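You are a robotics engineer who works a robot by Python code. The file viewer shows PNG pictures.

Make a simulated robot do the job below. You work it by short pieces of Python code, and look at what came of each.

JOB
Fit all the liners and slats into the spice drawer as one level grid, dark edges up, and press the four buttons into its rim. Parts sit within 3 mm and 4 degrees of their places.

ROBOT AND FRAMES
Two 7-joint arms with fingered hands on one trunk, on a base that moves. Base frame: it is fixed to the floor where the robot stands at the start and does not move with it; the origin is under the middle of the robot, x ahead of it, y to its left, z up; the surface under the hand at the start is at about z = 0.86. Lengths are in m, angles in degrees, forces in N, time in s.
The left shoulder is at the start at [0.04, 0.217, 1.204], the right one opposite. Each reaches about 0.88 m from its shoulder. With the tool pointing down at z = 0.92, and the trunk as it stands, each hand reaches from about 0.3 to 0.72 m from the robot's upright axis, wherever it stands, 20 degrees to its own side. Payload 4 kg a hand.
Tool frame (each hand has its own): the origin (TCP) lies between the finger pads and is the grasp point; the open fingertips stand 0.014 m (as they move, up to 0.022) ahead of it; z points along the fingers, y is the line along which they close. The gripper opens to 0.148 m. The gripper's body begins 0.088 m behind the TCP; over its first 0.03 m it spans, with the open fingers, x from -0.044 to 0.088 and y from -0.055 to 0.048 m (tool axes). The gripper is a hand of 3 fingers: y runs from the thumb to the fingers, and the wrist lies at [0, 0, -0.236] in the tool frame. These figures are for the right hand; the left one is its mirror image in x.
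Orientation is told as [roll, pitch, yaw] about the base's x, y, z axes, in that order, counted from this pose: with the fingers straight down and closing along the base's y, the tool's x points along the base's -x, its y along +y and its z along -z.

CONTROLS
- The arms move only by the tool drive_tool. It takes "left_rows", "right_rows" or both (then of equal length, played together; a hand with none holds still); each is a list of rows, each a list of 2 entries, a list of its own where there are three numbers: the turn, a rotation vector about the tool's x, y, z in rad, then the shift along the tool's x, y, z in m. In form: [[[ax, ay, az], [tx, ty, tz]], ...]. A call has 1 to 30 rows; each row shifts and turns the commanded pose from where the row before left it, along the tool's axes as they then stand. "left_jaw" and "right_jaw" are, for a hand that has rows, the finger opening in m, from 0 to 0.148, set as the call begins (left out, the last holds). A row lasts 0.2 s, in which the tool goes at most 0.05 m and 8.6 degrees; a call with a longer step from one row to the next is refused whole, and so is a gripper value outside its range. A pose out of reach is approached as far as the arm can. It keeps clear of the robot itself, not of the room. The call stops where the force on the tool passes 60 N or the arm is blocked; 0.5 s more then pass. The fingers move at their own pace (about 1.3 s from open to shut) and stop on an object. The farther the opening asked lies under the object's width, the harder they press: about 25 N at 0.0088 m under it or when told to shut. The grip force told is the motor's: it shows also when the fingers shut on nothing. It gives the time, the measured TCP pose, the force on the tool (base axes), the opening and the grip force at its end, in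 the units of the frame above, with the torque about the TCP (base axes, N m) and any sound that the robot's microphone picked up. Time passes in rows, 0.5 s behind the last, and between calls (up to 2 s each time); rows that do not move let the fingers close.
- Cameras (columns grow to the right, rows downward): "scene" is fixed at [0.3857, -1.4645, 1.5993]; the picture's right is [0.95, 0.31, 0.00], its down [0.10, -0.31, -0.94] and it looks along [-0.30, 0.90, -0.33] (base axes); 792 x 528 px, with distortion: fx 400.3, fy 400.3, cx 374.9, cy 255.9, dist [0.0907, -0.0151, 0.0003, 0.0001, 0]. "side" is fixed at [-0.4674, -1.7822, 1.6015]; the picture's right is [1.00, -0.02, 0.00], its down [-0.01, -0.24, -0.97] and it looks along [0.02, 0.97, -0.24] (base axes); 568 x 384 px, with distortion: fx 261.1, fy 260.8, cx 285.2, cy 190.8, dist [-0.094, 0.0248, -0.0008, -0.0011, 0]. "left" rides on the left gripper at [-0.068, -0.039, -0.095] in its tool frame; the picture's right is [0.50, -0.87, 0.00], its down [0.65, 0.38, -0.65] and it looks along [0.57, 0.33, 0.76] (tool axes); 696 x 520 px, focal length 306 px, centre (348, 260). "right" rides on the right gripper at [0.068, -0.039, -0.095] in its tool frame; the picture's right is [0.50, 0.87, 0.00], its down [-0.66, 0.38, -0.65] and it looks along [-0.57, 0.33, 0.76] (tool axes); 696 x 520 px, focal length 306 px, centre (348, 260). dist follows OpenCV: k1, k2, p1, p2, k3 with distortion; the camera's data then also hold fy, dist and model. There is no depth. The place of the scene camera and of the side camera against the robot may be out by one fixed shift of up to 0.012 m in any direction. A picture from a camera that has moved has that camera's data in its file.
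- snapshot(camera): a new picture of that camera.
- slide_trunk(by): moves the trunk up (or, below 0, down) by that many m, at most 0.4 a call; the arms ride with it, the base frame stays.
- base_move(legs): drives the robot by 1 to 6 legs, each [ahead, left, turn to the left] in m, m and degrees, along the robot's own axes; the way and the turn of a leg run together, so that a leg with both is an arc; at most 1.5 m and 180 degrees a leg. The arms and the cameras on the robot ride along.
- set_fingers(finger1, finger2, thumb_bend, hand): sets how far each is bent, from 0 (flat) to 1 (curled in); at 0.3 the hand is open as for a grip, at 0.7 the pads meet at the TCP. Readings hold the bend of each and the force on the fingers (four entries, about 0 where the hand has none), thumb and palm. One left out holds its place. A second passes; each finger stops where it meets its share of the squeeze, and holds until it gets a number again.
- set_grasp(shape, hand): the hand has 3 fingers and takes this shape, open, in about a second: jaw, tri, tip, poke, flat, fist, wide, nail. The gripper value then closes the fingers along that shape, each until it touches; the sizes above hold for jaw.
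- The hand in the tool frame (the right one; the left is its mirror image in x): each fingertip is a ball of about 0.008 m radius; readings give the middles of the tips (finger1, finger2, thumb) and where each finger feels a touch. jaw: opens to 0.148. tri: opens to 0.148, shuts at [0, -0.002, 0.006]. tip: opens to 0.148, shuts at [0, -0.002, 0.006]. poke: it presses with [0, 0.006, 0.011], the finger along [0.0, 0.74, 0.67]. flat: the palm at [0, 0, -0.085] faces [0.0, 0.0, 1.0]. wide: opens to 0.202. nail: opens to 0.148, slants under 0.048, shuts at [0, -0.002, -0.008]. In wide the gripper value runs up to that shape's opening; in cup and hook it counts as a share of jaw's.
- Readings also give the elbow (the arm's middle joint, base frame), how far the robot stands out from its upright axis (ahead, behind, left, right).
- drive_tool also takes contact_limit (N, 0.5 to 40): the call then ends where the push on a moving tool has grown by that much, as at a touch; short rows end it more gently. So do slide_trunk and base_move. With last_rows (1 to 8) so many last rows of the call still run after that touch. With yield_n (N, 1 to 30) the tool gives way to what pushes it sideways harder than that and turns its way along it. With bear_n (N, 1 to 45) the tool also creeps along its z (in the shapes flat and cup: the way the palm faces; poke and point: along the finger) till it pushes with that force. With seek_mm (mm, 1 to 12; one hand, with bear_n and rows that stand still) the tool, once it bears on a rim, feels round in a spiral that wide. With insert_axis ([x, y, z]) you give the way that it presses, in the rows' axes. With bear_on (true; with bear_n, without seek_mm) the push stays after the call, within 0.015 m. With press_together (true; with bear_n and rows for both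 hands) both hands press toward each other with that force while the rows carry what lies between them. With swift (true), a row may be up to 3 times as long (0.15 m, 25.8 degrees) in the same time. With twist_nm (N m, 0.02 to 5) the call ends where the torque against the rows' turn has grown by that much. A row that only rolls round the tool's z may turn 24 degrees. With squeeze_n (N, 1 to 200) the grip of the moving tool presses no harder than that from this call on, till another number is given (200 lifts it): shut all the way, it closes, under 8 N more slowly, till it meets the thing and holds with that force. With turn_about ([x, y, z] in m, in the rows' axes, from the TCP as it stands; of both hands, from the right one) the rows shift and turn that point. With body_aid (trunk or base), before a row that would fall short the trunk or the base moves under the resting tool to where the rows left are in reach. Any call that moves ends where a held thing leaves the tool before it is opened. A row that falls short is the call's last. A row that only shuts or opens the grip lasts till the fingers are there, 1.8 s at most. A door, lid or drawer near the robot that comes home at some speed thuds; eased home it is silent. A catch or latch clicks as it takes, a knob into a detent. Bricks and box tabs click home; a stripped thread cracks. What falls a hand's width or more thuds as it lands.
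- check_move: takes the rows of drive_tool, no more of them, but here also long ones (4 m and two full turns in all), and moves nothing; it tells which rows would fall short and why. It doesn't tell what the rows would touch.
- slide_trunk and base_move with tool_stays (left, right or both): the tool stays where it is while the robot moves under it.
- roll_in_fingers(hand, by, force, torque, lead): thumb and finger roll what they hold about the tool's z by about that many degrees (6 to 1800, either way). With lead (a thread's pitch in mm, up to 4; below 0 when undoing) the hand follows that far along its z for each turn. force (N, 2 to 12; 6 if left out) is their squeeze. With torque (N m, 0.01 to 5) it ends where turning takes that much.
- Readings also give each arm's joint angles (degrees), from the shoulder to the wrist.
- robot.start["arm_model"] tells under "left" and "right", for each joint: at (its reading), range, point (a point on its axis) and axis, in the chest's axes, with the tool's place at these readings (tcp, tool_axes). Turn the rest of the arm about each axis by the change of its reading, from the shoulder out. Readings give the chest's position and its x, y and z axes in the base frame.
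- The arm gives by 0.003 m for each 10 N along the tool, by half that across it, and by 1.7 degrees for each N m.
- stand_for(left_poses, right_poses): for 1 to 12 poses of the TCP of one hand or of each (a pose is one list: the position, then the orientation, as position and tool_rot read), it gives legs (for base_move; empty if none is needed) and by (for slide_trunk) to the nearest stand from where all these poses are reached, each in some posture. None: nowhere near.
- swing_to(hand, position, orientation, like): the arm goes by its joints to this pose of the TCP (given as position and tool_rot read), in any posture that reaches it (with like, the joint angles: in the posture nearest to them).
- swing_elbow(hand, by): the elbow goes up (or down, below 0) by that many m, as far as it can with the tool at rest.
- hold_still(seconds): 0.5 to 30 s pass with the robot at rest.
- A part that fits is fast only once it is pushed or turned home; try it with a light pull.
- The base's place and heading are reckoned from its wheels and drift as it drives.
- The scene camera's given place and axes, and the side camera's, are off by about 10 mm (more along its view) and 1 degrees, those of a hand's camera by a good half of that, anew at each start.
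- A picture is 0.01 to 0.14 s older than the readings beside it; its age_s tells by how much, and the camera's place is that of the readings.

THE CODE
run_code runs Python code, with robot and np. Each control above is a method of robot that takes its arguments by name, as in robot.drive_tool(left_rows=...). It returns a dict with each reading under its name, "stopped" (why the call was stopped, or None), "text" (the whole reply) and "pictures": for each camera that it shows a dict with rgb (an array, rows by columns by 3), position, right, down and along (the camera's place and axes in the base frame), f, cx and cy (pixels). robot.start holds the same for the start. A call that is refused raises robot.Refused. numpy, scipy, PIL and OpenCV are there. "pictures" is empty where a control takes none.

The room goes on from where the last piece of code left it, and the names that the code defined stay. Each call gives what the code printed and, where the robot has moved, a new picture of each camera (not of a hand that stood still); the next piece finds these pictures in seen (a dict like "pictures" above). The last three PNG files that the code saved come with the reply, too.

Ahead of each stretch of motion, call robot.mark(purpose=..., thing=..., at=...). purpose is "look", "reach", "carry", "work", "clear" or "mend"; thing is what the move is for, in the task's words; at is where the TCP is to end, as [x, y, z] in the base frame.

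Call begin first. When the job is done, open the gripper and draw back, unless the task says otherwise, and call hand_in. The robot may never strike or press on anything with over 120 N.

Request:
begin()

```text
The code runs in /workdir/runs/start0.
time_s: 0.0
left_position: [0.3512, 0.1561, 1.2046]
left_tool_rot: [0.1, 0.0, 0.0]
left_force: [0.1, 0.0, -0.5]
left_torque: [0.01, -0.01, 0.03]
left_grip_width: 0.1478
left_gripper_force: 0.1
left_shape: jaw
left_bend: [0.3, 0.3, 0.3]
left_finger forces: [0.0, 0.0, 0.0, 0.0, 0.0, 0.0]
left_fingertips: [[-0.0706, 0.0411, 0.0054], [0.0704, 0.0409, 0.0057], [-0.0004, -0.0831, 0.0059]]
left_joint angles: [117.8, 37.9, -76.2, 117.7, -104.3, 133.1, -51.7]
left_elbow: [0.3063, 0.4195, 1.3528]
right_position: [0.3638, -0.1206, 1.1916]
right_tool_rot: [0.1, 0.1, -0.2]
right_force: [0.2, 0.2, 0.3]
right_torque: [0.0, 0.01, 0.03]
right_grip_width: 0.1477
right_gripper_force: 0.1
right_shape: jaw
right_bend: [0.3, 0.3, 0.3]
right_finger forces: [0.0, 0.0, 0.0, 0.0, 0.0, 0.0]
right_fingertips: [[0.0705, 0.0412, 0.0062], [-0.071, 0.0409, 0.0057], [-0.0005, -0.0815, 0.0053]]
right_joint angles: [112.4, 31.7, -72.6, 115.3, -109.7, 135.2, 130.8]
right_elbow: [0.3382, -0.3842, 1.3388]
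trunk travel left (down, up): [-0.375, 0.131]
robot x, y, heading: [-0.0012, -0.0017, -0.1]
stands out: [0.446, 0.276, 0.488, 0.454]
chest position: [0.0041, 0.0008, 1.204]
chest axes: [[1.0, 0.0, -0.0041], [0.0, 1.0, -0.0002], [0.0041, 0.0002, 1.0]]
at 0 s; pictures: scene, right, left, side
```

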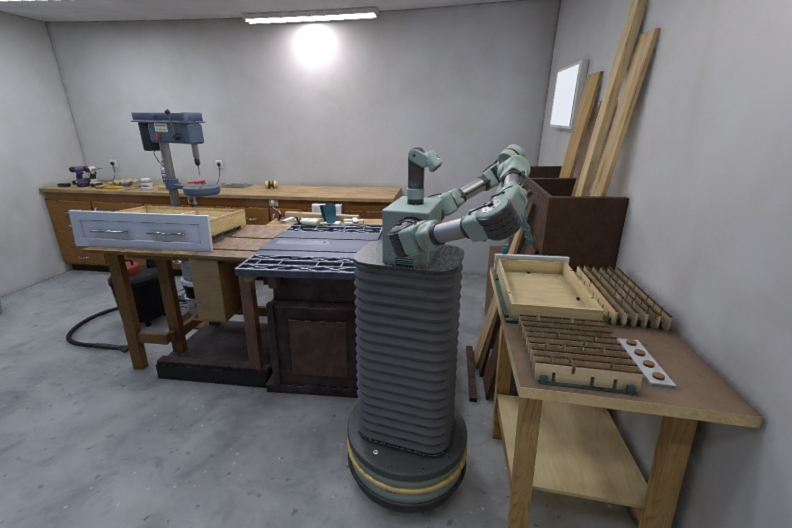

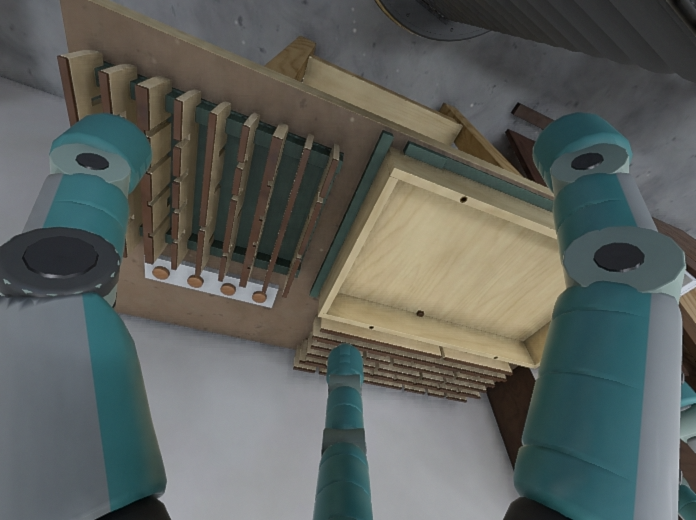

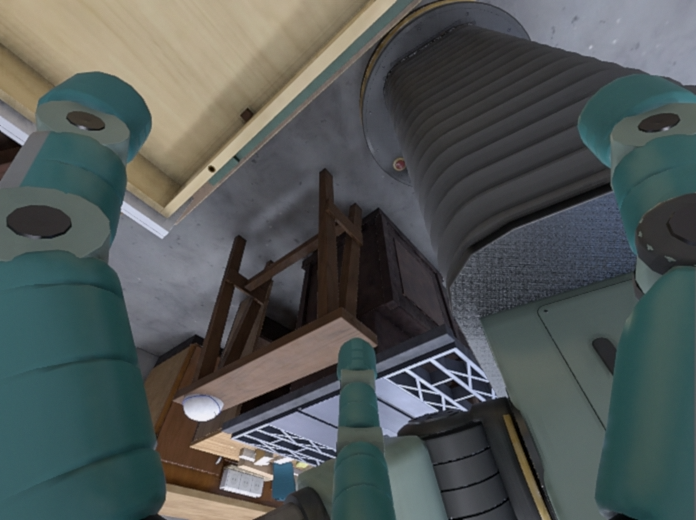

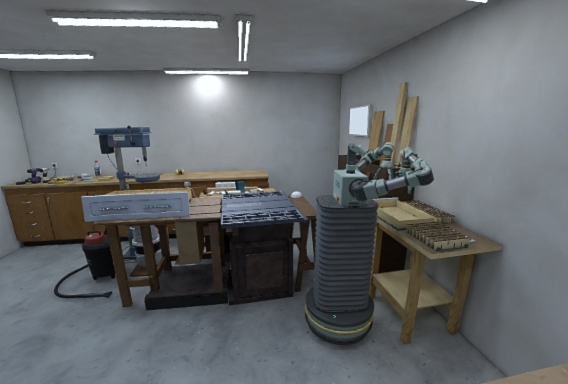

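```python
import numpy as np, cv2, json
from PIL import Image
S=robot.start
print(S.keys())
for k,v in S['pictures'].items():
    print(k,{a:(b if a!='rgb' else b.shape) for a,b in v.items()})
print(S['arm_model'])
def crop(rgb,box,s,name):
    im=Image.fromarray(rgb).crop(box); im=im.resize((int(im.width*s),int(im.height*s)),Image.LANCZOS); im.save(name)
P0=S['pictures']
crop(P0['scene']['rgb'],(470,230,710,410),5,'a.png')
crop(P0['right']['rgb'],(40,30,380,330),3.5,'b.png')
crop(P0['right']['rgb'],(280,120,580,420),3.5,'c.png')
```

```text
dict_keys(['stopped', 'text', 'time_s', 'left_position', 'left_tool_rot', 'left_force', 'left_torque', 'left_grip_width', 'left_gripper_force', 'left_shape', 'left_bend', 'left_finger forces', 'left_fingertips', 'left_joint angles', 'left_elbow', 'right_position', 'right_tool_rot', 'right_force', 'right_torque', 'right_grip_width', 'right_gripper_force', 'right_shape', 'right_bend', 'right_finger forces', 'right_fingertips', 'right_joint angles', 'right_elbow', 'trunk travel left (down, up)', 'robot x, y, heading', 'stands out', 'chest position', 'chest axes', 'pictures', 'arm_model'])
scene {'position': array([ 0.3857, -1.4645,  1.5993]), 'right': array([0.9492, 0.3147, 0.    ]), 'down': array([ 0.1033, -0.3115, -0.9446]), 'along': array([-0.2972,  0.8966, -0.3282]), 'f': 400.3, 'cx': 374.9, 'cy': 255.9, 'fy': 400.3, 'dist': array([ 0.0907, -0.0151,  0.0003,  0.0001,  0.    ]), 'model': 'radial', 'age_s': 0.094, 'rgb': (528, 792, 3)}
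right {'position': array([ 0.295 , -0.1601,  1.2881]), 'right': array([-0.499 ,  0.8666,  0.0022]), 'down': array([0.6572, 0.3767, 0.6527]), 'along': array([ 0.5648,  0.3272, -0.7575]), 'f': 305.5, 'cx': 348.0, 'cy': 260.0, 'age_s': 0.039, 'rgb': (520, 696, 3)}
left {'position': array([0.4174, 0.1165, 1.2988]), 'right': array([-4.988e-01, -8.667e-01,  3.000e-04]), 'down': array([-0.6557,  0.3777,  0.6537]), 'along': array([-0.5666,  0.326 , -0.7567]), 'f': 305.5, 'cx': 348.0, 'cy': 260.0, 'age_s': 0.035, 'rgb': (520, 696, 3)}
side {'position': array([-0.4674, -1.7822,  1.6015]), 'right': array([ 0.9998, -0.0209,  0.    ]), 'down': array([-0.005 , -0.2401, -0.9707]), 'along': array([ 0.0203,  0.9705, -0.2401]), 'f': 261.1, 'cx': 285.2, 'cy': 190.8, 'fy': 260.8, 'dist': array([-0.094 ,  0.0248, -0.0008, -0.0011,  0.    ]), 'model': 'radial', 'age_s': 0.074, 'rgb': (384, 568, 3)}
{'left': {'at': [117.77, 37.94, -76.2, 117.7, -104.3, 133.07, -51.74], 'range': [[-66.0, 170.0], [-23.0, 147.0], [-147.0, 147.0], [2.0, 144.0], [-164.0, 164.0], [-164.0, 164.0], [-172.0, 172.0]], 'point': [[0.035, 0.1462, 0.001], [0.035, 0.2164, 0.001], [0.1113, 0.2837, 0.0416], [0.3019, 0.4178, 0.151], [0.3301, 0.3378, 0.1911], [0.3384, 0.1557, 0.2406], [0.3388, 0.1557, 0.1856]], 'axis': [[0.0, -1.0, -0.0002], [-0.4695, -0.0001, 0.8829], [-0.6964, -0.6147, -0.3704], [0.5854, -0.188, -0.7886], [-0.0438, 0.964, -0.2623], [0.5322, 0.6802, 0.5041], [-0.0074, 0.0001, 1.0]], 'slides': [False, False, False, False, False, False, False], 'tcp': [0.3401, 0.1557, 0.005], 'tool_axes': [[-1.0, -0.0006, -0.0074], [-0.0005, 1.0, -0.0001], [0.0074, -0.0001, -1.0]]}, 'right': {'at': [112.41, 31.68, -72.61, 115.31, -109.71, 135.21, 130.81], 'range': [[-66.0, 170.0], [-23.0, 147.0], [-147.0, 147.0], [2.0, 144.0], [-164.0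, 164.0], [-164.0, 164.0], [-172.0, 172.0]], 'point': [[0.035, -0.1466, 0.0009], [0.035, -0.2168, 0.0009], [0.1211, -0.2743, 0.0368], [0.3324, -0.3842, 0.1346], [0.3562, -0.3028, 0.1748], [0.3522, -0.1217, 0.2284], [0.3525, -0.1216, 0.1734]], 'axis': [[0.0, -1.0, -0.0002], [0.385, 0.0002, -0.9229], [0.7854, -0.5252, 0.3275], [-0.5122, -0.2544, 0.8203], [-0.0216, 0.9586, 0.2839], [-0.5612, 0.6579, -0.5023], [0.0062, 0.0021, -1.0]], 'slides': [False, False, False, False, False, False, False], 'tcp': [0.3536, -0.1212, -0.0073], 'tool_axes': [[-1.0, 0.0025, -0.0062], [0.0025, 1.0, 0.0021], [0.0062, 0.0021, -1.0]]}}
at 0 s; pictures: a.png, b.png, c.png
```

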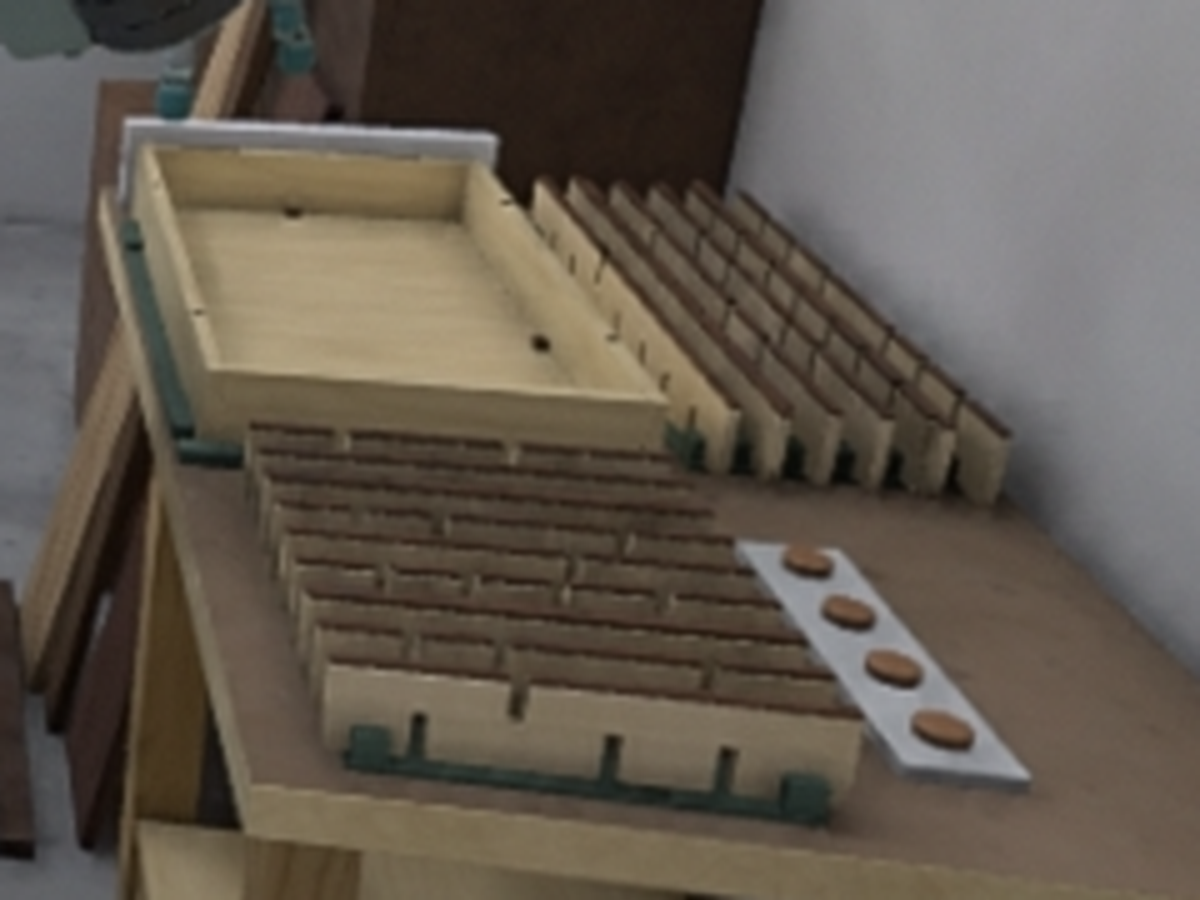

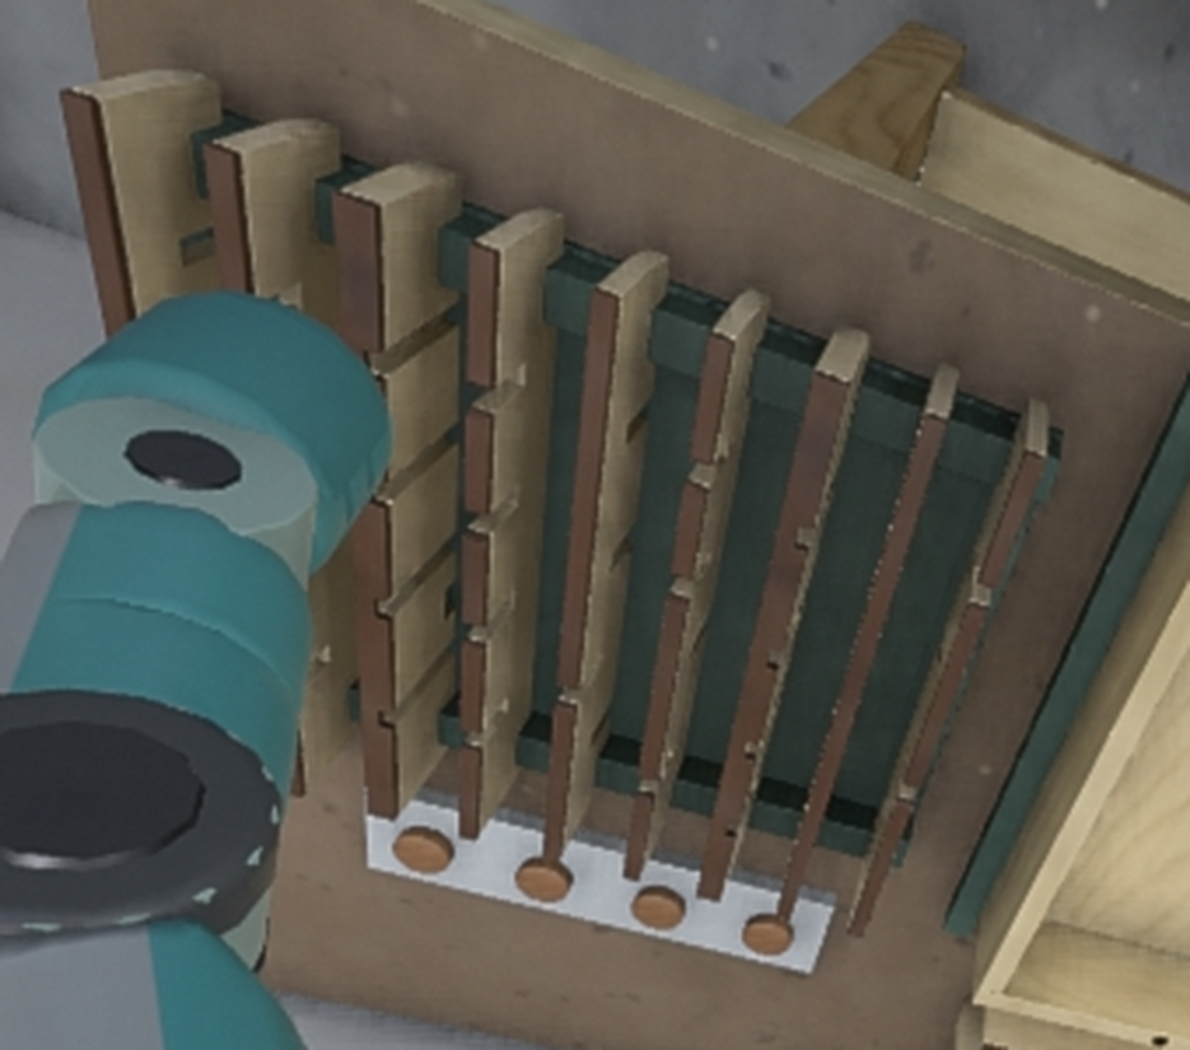

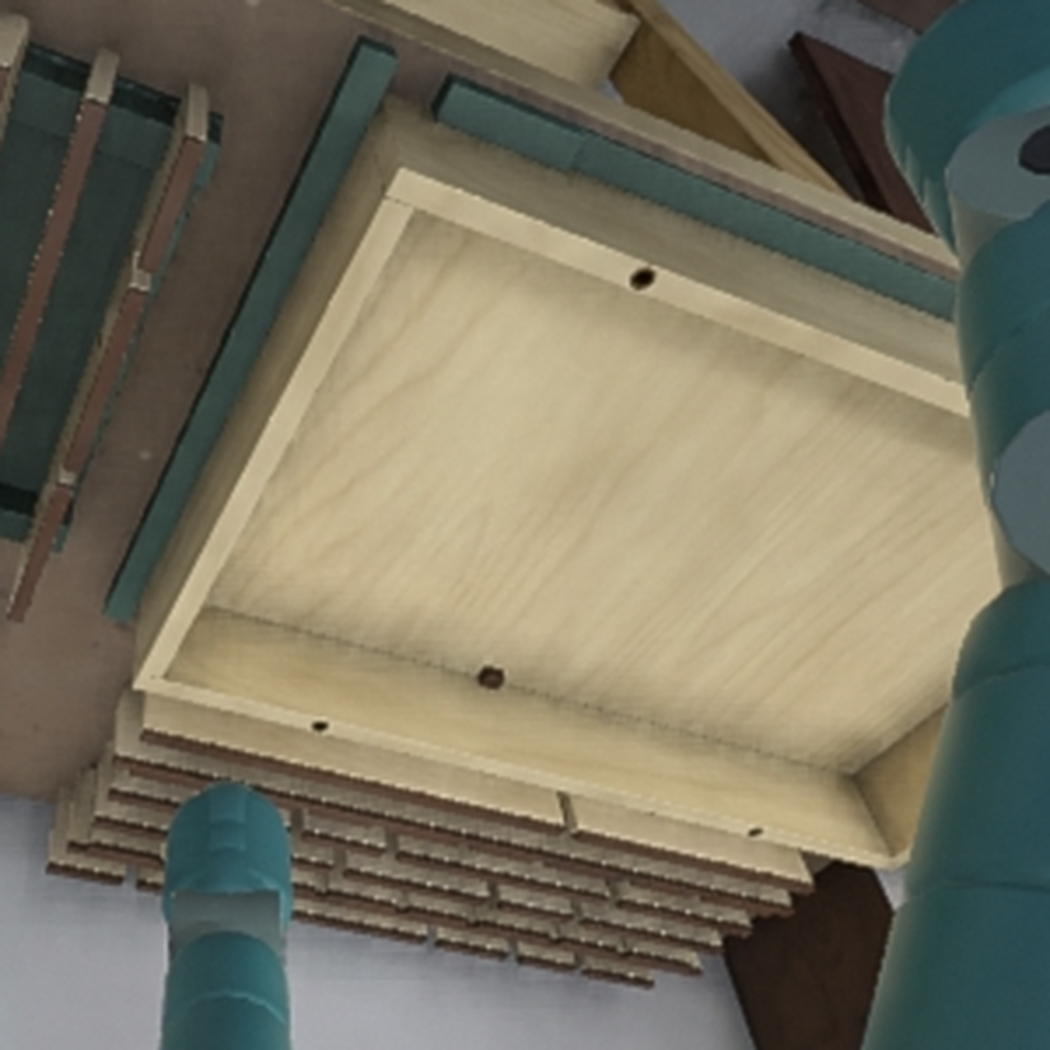

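```python
import pickle,os,time
from scipy.spatial.transform import Rotation as Rot
from scipy.optimize import least_squares
np.set_printoptions(precision=4,suppress=True,linewidth=160)
def camR(c):
    R=np.stack([c['right'],c['down'],c['along']],1).astype(float)
    u,_,vt=np.linalg.svd(R); return u@vt
def proj(c,P):
    P=np.asarray(P,float); q=(P-c['position'])@camR(c)
    x=q[...,0]/q[...,2]; y=q[...,1]/q[...,2]
    if 'dist' in c:
        k1,k2,p1,p2,k3=c['dist']; r2=x*x+y*y; g=1+k1*r2+k2*r2**2+k3*r2**3
        x,y=x*g+2*p1*x*y+p2*(r2+2*x*x), y*g+p1*(r2+2*y*y)+2*p2*x*y
    u=c['f']*x+c['cx']; v=c.get('fy',c['f'])*y+c['cy']
    u=np.where(q[...,2]>0.005,u,-1e4); v=np.where(q[...,2]>0.005,v,-1e4)
    return np.stack([u,v],-1)
def ray(c,uv):
    uv=np.asarray(uv,float)
    if 'dist' in c:
        K=np.array([[c['f'],0,c['cx']],[0,c['fy'],c['cy']],[0,0,1]])
        p=cv2.undistortPoints(uv.reshape(-1,1,2),K,np.array(c['dist'])).reshape(uv.shape)
    else: p=(uv-[c['cx'],c['cy']])/c['f']
    d=np.concatenate([p,np.ones(p.shape[:-1]+(1,))],-1)@camR(c).T
    return d/np.linalg.norm(d,axis=-1,keepdims=True)
def onplane(c,uv,val,ax=2):
    d=ray(c,uv); t=(val-c['position'][ax])/d[...,ax]; return c['position']+d*t[...,None]
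def tri(obs):
    A=np.zeros((3,3));b=np.zeros(3)
    for c,uv in obs:
        d=ray(c,uv);M=np.eye(3)-np.outer(d,d);A+=M;b+=M@c['position']
    p=np.linalg.solve(A,b); return p,[proj(c,p)-uv for c,uv in obs]
def rect(c,o,eu,ev,W,H,res):
    uu,vv=np.meshgrid(np.arange(int(W/res))*res,np.arange(int(H/res))*res)
    P=np.asarray(o)+uu[...,None]*np.asarray(eu)+vv[...,None]*np.asarray(ev)
    m=proj(c,P).astype(np.float32)
    return cv2.remap(c['rgb'],m[...,0],m[...,1],cv2.INTER_CUBIC)
def top(c,z,x0,x1,y0,y1,res=0.0005,grid=0.05):
    # picture: up = +x, left = +y
    im=rect(c,[x1,y1,z],[0,-1,0],[-1,0,0],y1-y0,x1-x0,res).copy()
    for x in np.arange(np.ceil(x0/grid)*grid,x1,grid):
        r=int((x1-x)/res); cv2.line(im,(0,r),(12,r),(255,0,0),1); cv2.putText(im,'%.2f'%x,(14,r+4),0,0.4,(255,0,0),1)
    for y in np.arange(np.ceil(y0/grid)*grid,y1,grid):
        r=int((y1-y)/res); cv2.line(im,(r,0),(r,12),(255,0,0),1); cv2.putText(im,'%.2f'%y,(r-16,24),0,0.4,(255,0,0),1)
    return im
def save(im,n): Image.fromarray(im).save(n)
pickle.dump(P0,open('P0.pkl','wb'))
sc,rc,lc=P0['scene'],P0['right'],P0['left']
def S5(u,v): return np.array([470+(u+.5)/5-.5,230+(v+.5)/5-.5])
def Cc(u,v): return np.array([280+(u+.5)/3.5-.5,120+(v+.5)/3.5-.5])
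def Bc(u,v): return np.array([40+(u+.5)/3.5-.5,30+(v+.5)/3.5-.5])
for n,a,b in [('hole near',S5(198,312),Cc(642,279)),('hole far r',S5(612,337),Cc(320,726)),('hole far l',S5(506,202),Cc(755,832)),('peg far',S5(541,343),Cc(490,677)),('corner nr',S5(207,370),Cc(400,168)),('corner fr',S5(668,402),Cc(133,688)),('btn1',S5(942,728),Bc(422,850)),('btn4',S5(808,560),Bc(767,935)),('slat1 near',S5(327,664),Bc(62,92))]:
    print(n,*tri([(sc,a),(rc,b)]))
save(top(rc,0.92,0.25,0.95,-0.7,0.4,0.0008),'a.png')
save(top(sc,0.92,0.25,0.95,-0.7,0.4,0.0008),'b.png')
crop(lc['rgb'],(0,0,440,260),3,'c.png')
```

```text
hole near [0.411  0.0733 0.9404] [array([-4.9543,  1.084 ]), array([-6.8263, 13.296 ])]
hole far r [0.7091 0.1296 0.9316] [array([-3.4361,  3.2026]), array([-0.8231,  8.7466])]
hole far l [0.6756 0.4466 0.9194] [array([-2.5242,  2.8682]), array([0.4061, 7.6231])]
peg far [0.6819 0.241  0.8725] [array([-3.7421,  2.9889]), array([-1.0313,  8.561 ])]
corner nr [ 0.4196 -0.0307  0.9401] [array([-5.0108,  1.0085]), array([-5.98  , 14.0015])]
corner fr [0.7276 0.0218 0.9332] [array([-3.515 ,  3.1074]), array([-1.1347,  8.4277])]
btn1 [ 0.8166 -0.2651  0.8834] [array([-5.0676,  3.4535]), array([-2.0134,  8.5974])]
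btn4 [ 0.7942 -0.0828  0.8805] [array([-4.4025,  3.3834]), array([-1.5479,  8.4186])]
slat1 near [ 0.49   -0.3848  0.9318] [array([-5.3234,  1.1036]), array([-1.1717, 15.6128])]
at 0 s; pictures: a.png, b.png, c.png
```

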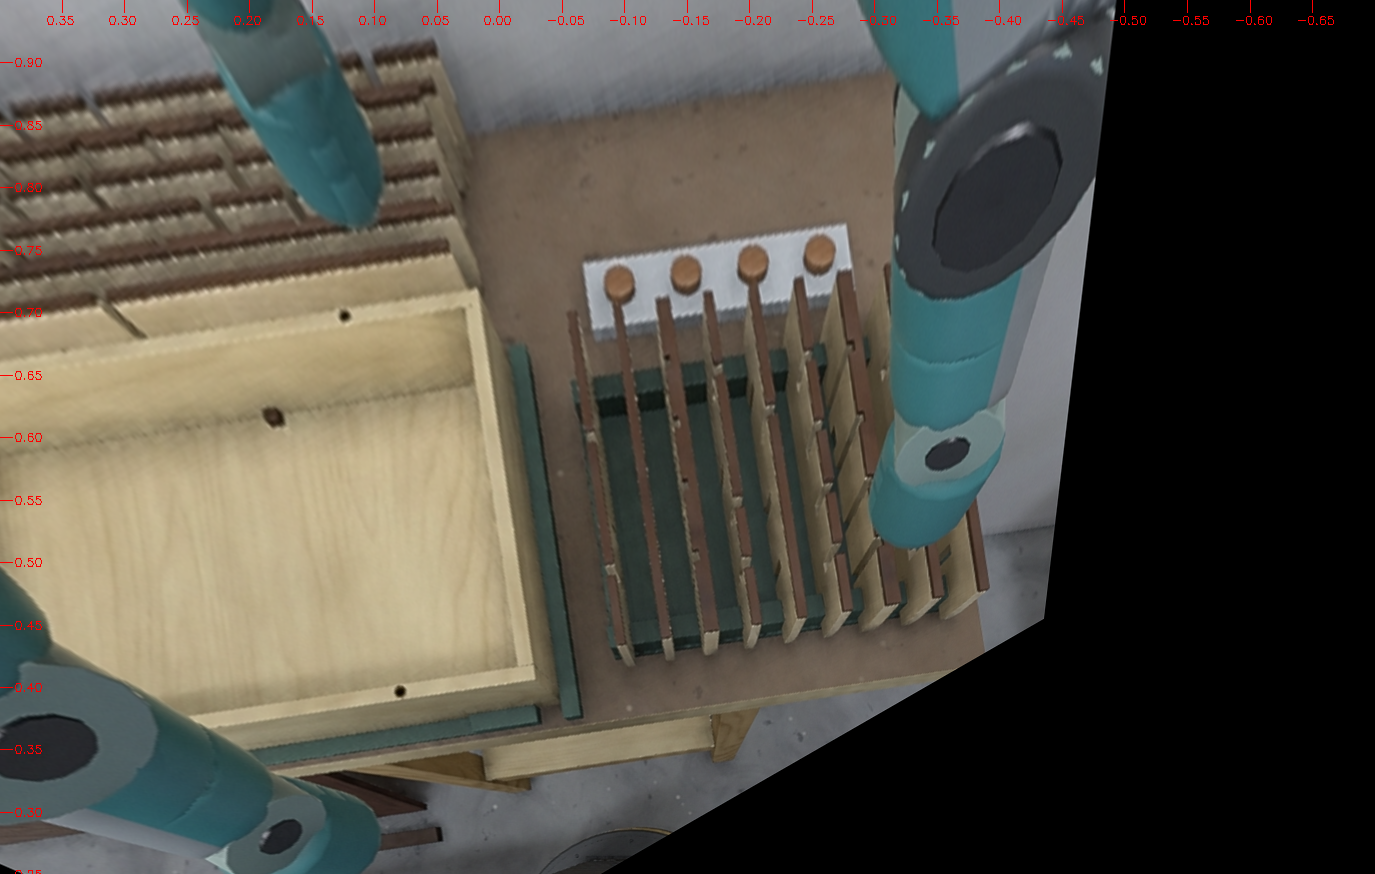

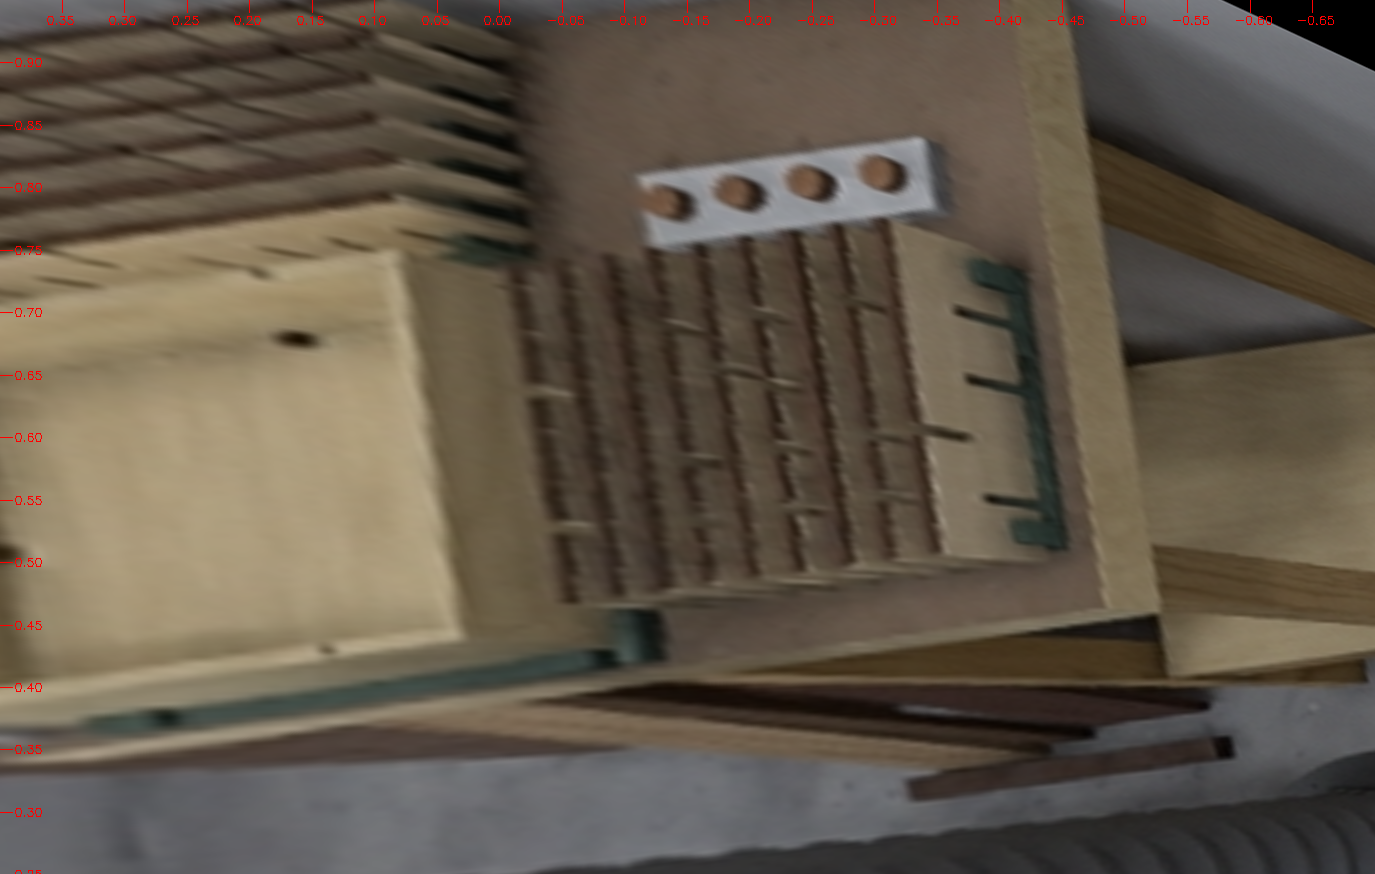

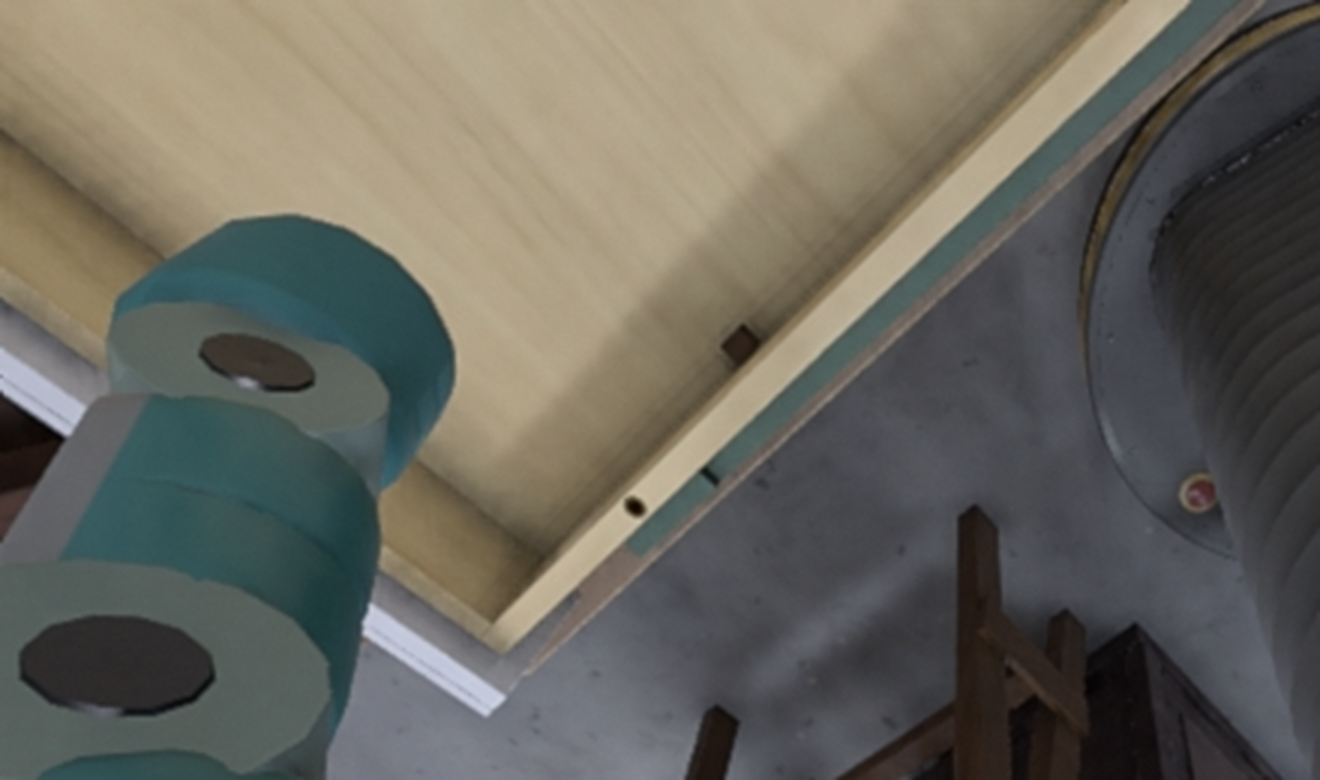

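```python
sd=P0['side']
crop(sc['rgb'],(330,330,792,528),3,'a.png')
crop(sd['rgb'],(290,170,520,360),5,'b.png')
crop(rc['rgb'],(230,0,696,200),3,'c.png')
for k in ['right','left']:
    for i in range(3):
        s=robot.snapshot(camera=k); c=s['pictures'][k]; print(k,c['position'],c['along'],c['age_s'],[ (a,b) for a,b in s.items() if 'position' in a or 'rot' in a])
print(s.keys(), s['text'])
print([m for m in dir(robot) if not m.startswith('_')])
```

```text
right [ 0.295  -0.1601  1.2881] [ 0.5648  0.3272 -0.7575] 0.039 []
right [ 0.295  -0.1601  1.2881] [ 0.5648  0.3272 -0.7575] 0.039 []
right [ 0.295  -0.1601  1.2881] [ 0.5648  0.3272 -0.7575] 0.039 []
left [0.4174 0.1165 1.2988] [-0.5666  0.326  -0.7567] 0.035 []
left [0.4174 0.1165 1.2988] [-0.5666  0.326  -0.7567] 0.035 []
left [0.4174 0.1165 1.2988] [-0.5666  0.326  -0.7567] 0.035 []
dict_keys(['stopped', 'text', 'taken', 'pictures']) taken
['Refused', 'start']
at 0 s; pictures: a.png, b.png, c.png
```

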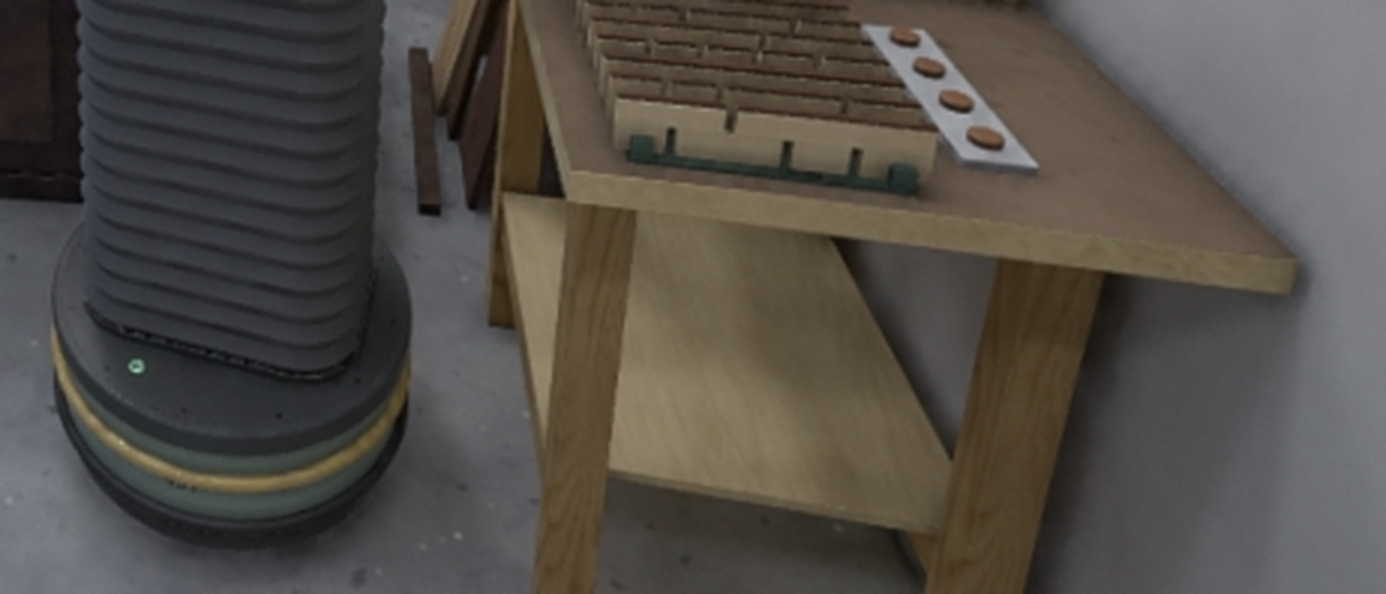

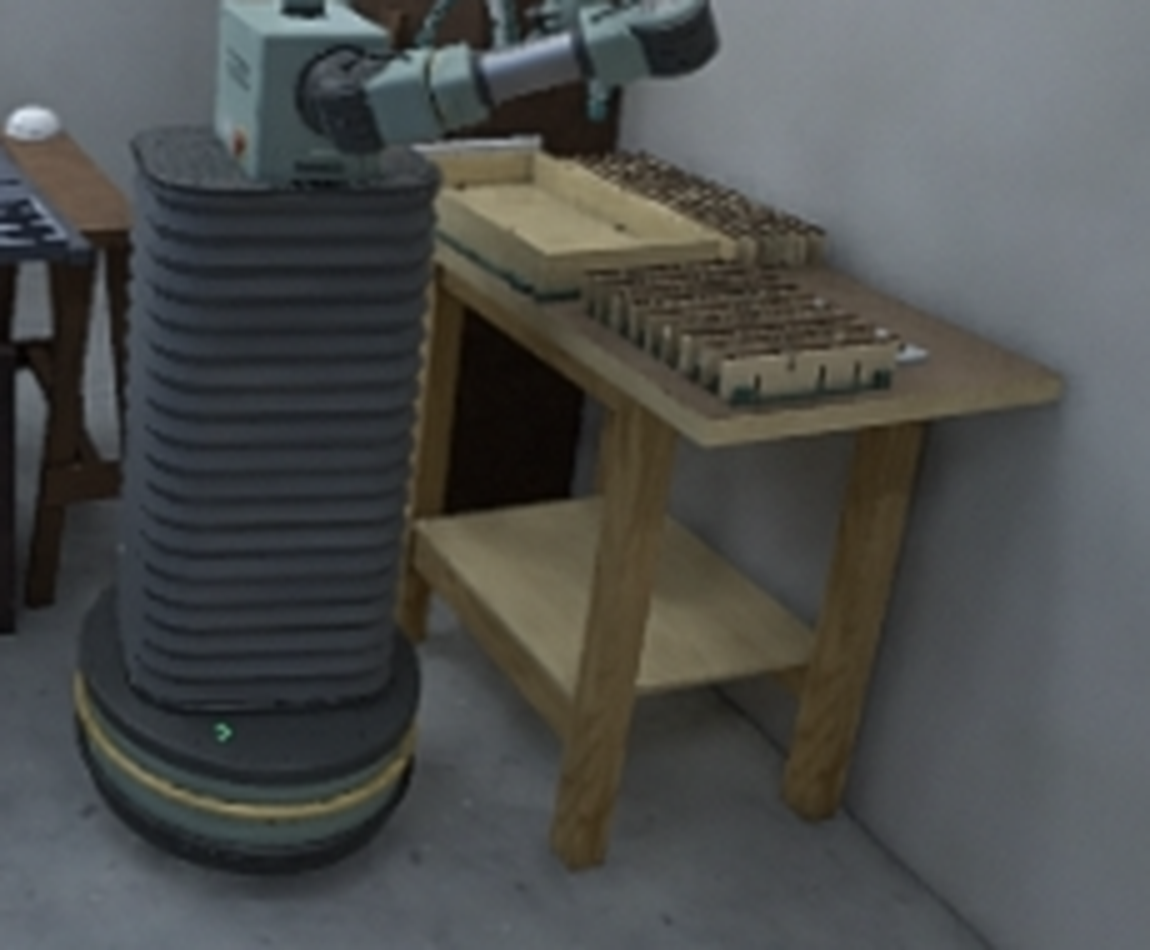

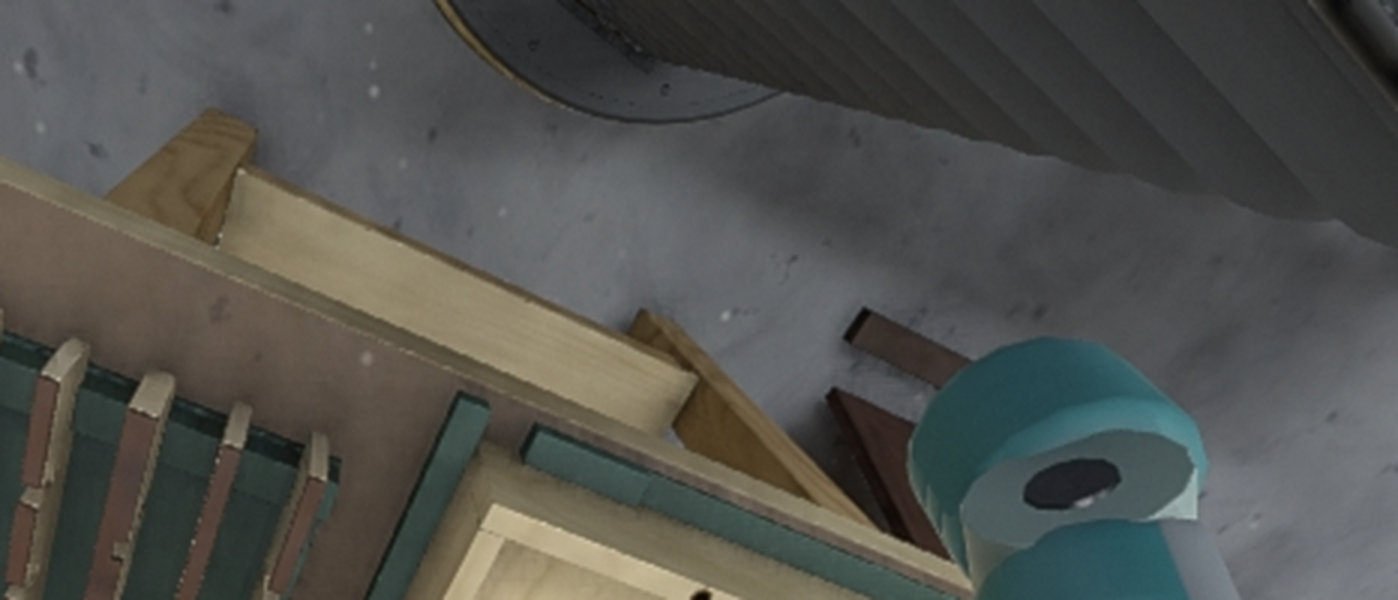

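```python
def C3(u,v): return np.array([230+(u+.5)/3-.5,(v+.5)/3-.5])
for uv in [(208,110),(257,128),(640,310),(660,315),(865,308),(845,340)]: print('floor',onplane(rc,C3(*uv),0))
e=[onplane(rc,C3(*uv),0.86) for uv in [(0,182),(960,590)]]; print(e, np.degrees(np.arctan2(-(e[1]-e[0])[0],(e[1]-e[0])[1])))
for uv in [(500,85),(650,122),(770,98)]: print('base',onplane(rc,C3(*uv),0.25),np.linalg.norm(onplane(rc,C3(*uv),0.25)[:2]))
def D5(u,v): return np.array([290+(u+.5)/5-.5,170+(v+.5)/5-.5])
for uv in [(553,852),(572,868),(605,863),(808,820),(402,642)]: print('side floor',onplane(sd,D5(*uv),0))
for uv in [(707,430),(1063,380)]: print('side top',onplane(sd,D5(*uv),0.86))
for uv in [(133,140),(160,185),(420,185),(438,165)]: print('trunk top',onplane(sd,D5(*uv),1.08))
# scene vs right, joint fit
obs=[(S5(198,312),Cc(642,279),'rim'),(S5(612,337),Cc(320,726),'rim'),(S5(506,202),Cc(755,832),'rim'),(S5(541,343),Cc(490,677),'peg'),(S5(207,370),Cc(400,168),'rim'),(S5(668,402),Cc(133,688),'rim'),(S5(942,728),Bc(422,850),'btn'),(S5(808,560),Bc(767,935),'btn'),(S5(327,664),Bc(62,92),'sl'),(S5(1010,438),Cc(47,870),'sl'),(S5(738,412),Cc(140,735),'sl'),(S5(538,178),Cc(812,887),'sl'),(S5(740,193),Cc(653,983),'sl'),(S5(248,425),Bc(1040,452),'sl'),(S5(1030,780),Bc(367,865),'tray'),(S5(838,548),Bc(810,972),'tray')]
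def pert(c,p):
    R=Rot.from_rotvec(p[:3]).as_matrix(); d=dict(c); d['position']=c['position']+p[3:6]
    for k in ['right','down','along']: d[k]=R@c[k]
    return d
zs={'rim':0,'peg':1,'btn':2,'sl':3,'tray':4}
def res(x):
    s=pert(sc,x[:6]); r=pert(rc,x[6:12]); z=x[12:17]; out=[x[:3]/0.017,x[3:6]/0.012,x[6:9]/0.009,x[9:12]/0.005]
    for a,b,k in obs:
        p=onplane(r,b,z[zs[k]]); out.append((proj(s,p)-a)/0.7)
    return np.concatenate(out)
o=least_squares(res,np.r_[np.zeros(12),.93,.87,.88,.92,.87]); print(o.x,np.degrees(o.x[:3]),np.degrees(o.x[6:9]),o.cost)
rc2=pert(rc,o.x[6:12]); sc2=pert(sc,o.x[:6])
th=np.radians(8.7); RB=Rot.from_euler('z',th).as_matrix()
for a,b,k in obs:
    p=onplane(rc2,b,o.x[12+zs[k]]); print(k,p,p@RB)
```

```text
floor [ 0.4656 -0.2514  0.    ]
floor [ 0.4529 -0.1958  0.    ]
floor [0.3798 0.3152 0.    ]
floor [0.3714 0.3416 0.    ]
floor [0.2337 0.5645 0.    ]
floor [0.2731 0.573  0.    ]
[array([ 0.4137, -0.2521,  0.86  ]), array([0.3423, 0.2337, 0.86  ])] 8.36474311053418
base [ 0.2841 -0.0125  0.25  ] 0.2843249150700947
base [0.2371 0.1237 0.25  ] 0.26746458129909245
base [0.169  0.2064 0.25  ] 0.2667458908803756
side floor [ 0.4665 -0.1951  0.    ]
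side floor [ 0.4823 -0.2287  0.    ]
side floor [ 0.5383 -0.223   0.    ]
side floor [ 0.9129 -0.1635  0.    ]
side floor [0.3997 0.341  0.    ]
side top [ 0.437 -0.427  0.86 ]
side top [ 0.9999 -0.3307  0.86  ]
trunk top [-0.1942  0.1069  1.08  ]
trunk top [-0.1889 -0.1206  1.08  ]
trunk top [ 0.1636 -0.1318  1.08  ]
trunk top [ 0.2231 -0.0384  1.08  ]
[-0.0053  0.0152  0.0134 -0.0036 -0.0004 -0.0007 -0.0008 -0.0026 -0.0011  0.0006  0.0001  0.0001  0.9394  0.8835  0.884   0.9296  0.8782] [-0.3026  0.8732  0.768 ] [-0.0433 -0.147  -0.0639] 4.455589496841404
rim [0.3938 0.0675 0.9394] [0.3995 0.0071 0.9394]
rim [0.6791 0.1099 0.9394] [0.6879 0.0059 0.9394]
rim [0.637  0.3904 0.9394] [0.6887 0.2896 0.9394]
peg [0.651  0.2145 0.8835] [0.6759 0.1136 0.8835]
rim [ 0.4031 -0.0348  0.9394] [ 0.3932 -0.0954  0.9394]
rim [0.7001 0.0095 0.9394] [ 0.6934 -0.0965  0.9394]
btn [ 0.7942 -0.2662  0.884 ] [ 0.7448 -0.3832  0.884 ]
btn [ 0.7678 -0.0896  0.884 ] [ 0.7454 -0.2047  0.884 ]
sl [ 0.4767 -0.3855  0.9296] [ 0.4129 -0.4532  0.9296]
sl [0.9033 0.0474 0.9296] [ 0.9    -0.0898  0.9296]
sl [0.7462 0.0356 0.9296] [ 0.743  -0.0776  0.9296]
sl [0.6745 0.4886 0.9296] [0.7407 0.381  0.9296]
sl [0.8281 0.4973 0.9296] [0.8938 0.3663 0.9296]
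sl [ 0.4313 -0.0976  0.9296] [ 0.4116 -0.1617  0.9296]
tray [ 0.8276 -0.2914  0.8782] [ 0.774  -0.4133  0.8782]
tray [ 0.7928 -0.0561  0.8782] [ 0.7752 -0.1754  0.8782]
at 0 s; pictures: none, as the robot has not moved
```

```python
AM=S['arm_model']
R0=np.diag([-1.,1,-1])
def Rt(rpy): return Rot.from_euler('xyz',rpy,degrees=True).as_matrix()@R0
def rpy(R): return Rot.from_matrix(R@R0.T).as_euler('xyz',degrees=True)
def rod(a,t):
    K=np.array([[0,-a[2],a[1]],[a[2],0,-a[0]],[-a[1],a[0],0]]); return np.eye(3)+np.sin(t)*K+(1-np.cos(t))*K@K
MOD={}
for h in AM:
    m=AM[h]; ax=np.array(m['axis']); ax/=np.linalg.norm(ax,axis=1,keepdims=True)
    Ta=np.array(m['tool_axes']).T; u,_,vt=np.linalg.svd(Ta)
    MOD[h]=dict(q0=np.array(m['at']),rg=np.array(m['range']),pt=np.array(m['point']),ax=ax,tcp=np.array(m['tcp']),R=u@vt)
def fk(h,q,full=False):
    m=MOD[h]; R=np.eye(3); t=np.zeros(3); ps=[];axs=[]
    for i in range(7):
        p=R@m['pt'][i]+t; a=R@m['ax'][i]; ps.append(p); axs.append(a)
        Q=rod(a,np.radians(q[i]-m['q0'][i])); R=Q@R; t=Q@(t-p)+p
    if full: return R@m['tcp']+t,R@m['R'],np.array(ps),np.array(axs)
    return R@m['tcp']+t,R@m['R']
def ik(h,p,R,q,it=80):
    m=MOD[h]; q=np.array(q,float)
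    for _ in range(it):
        pp,RR,ps,axs=fk(h,q,True)
        e=np.r_[p-pp,0.2*Rot.from_matrix(R@RR.T).as_rotvec()]
        if np.linalg.norm(e)<2e-4: break
        J=np.r_[np.cross(axs,pp-ps).T,0.2*axs.T]
        dq=J.T@np.linalg.solve(J@J.T+1e-4*np.eye(6),e)
        qn=q+np.degrees(dq); lim=(qn<m['rg'][:,0]+2)|(qn>m['rg'][:,1]-2)
        if lim.any():
            J2=J.copy(); J2[:,lim]=0; dq=J2.T@np.linalg.solve(J2@J2.T+1e-4*np.eye(6),e)
        dq*=min(1,0.3/(np.abs(dq).max()+1e-9))
        q=np.clip(q+np.degrees(dq),m['rg'][:,0]+2,m['rg'][:,1]-2)
    return q,np.linalg.norm(e),ps
print([np.degrees(np.arccos(MOD['left']['ax'][i]@MOD['left']['ax'][i+1])) for i in range(6)])
TH=8.5; RB=Rot.from_euler('z',TH,degrees=True).as_matrix()
def Bp(a,b,z): return RB@np.array([a,b,z])
def pose(a,b,z,yaw): return [*map(float,Bp(a,b,z)),0,0,float((yaw+TH+180)%360-180)]
pts=[(.897,.145,.92,90),(.897,.145,1.0,90),(.41,.148,.92,90),(.41,.148,1.03,90),(.546,-.453,.92,0),(.546,.38,.92,0),(.546,-.08,.92,0),(.745,-.383,.885,0),(.40,.29,.95,0),(.69,.29,.95,0)]
for h in ['left','right']:
  for dy in [0,180]:
    for sub,n in [(pts,'all'),(pts[:7],'slats'),(pts[:4],'long')]:
        t=time.time()
        try:
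            r=robot.stand_for(**{h+'_poses':[pose(a,b,z,y+dy) for a,b,z,y in sub]}); print(h,dy,n,r['text'],round(time.time()-t,1))
        except Exception as e: print(h,dy,n,e)
```

```text
[np.float64(90.00438783649078), np.float64(90.00028018086176), np.float64(90.00066006311341), np.float64(90.00130294325913), np.float64(59.988973809268714), np.float64(59.98613090678493)]
left 0 all legs: None
by: None 0.2
left 0 slats legs: None
by: None 0.1
left 0 long legs: None
by: None 0.2
left 180 all legs: None
by: None 0.2
left 180 slats legs: None
by: None 0.1
left 180 long legs: None
by: None 0.3
right 0 all legs: None
by: None 0.1
right 0 slats legs: None
by: None 0.1
right 0 long legs: None
by: None 0.2
right 180 all legs: None
by: None 0.1
right 180 slats legs: None
by: None 0.1
right 180 long legs: None
by: None 0.2
at 0 s; pictures: scene, side
```

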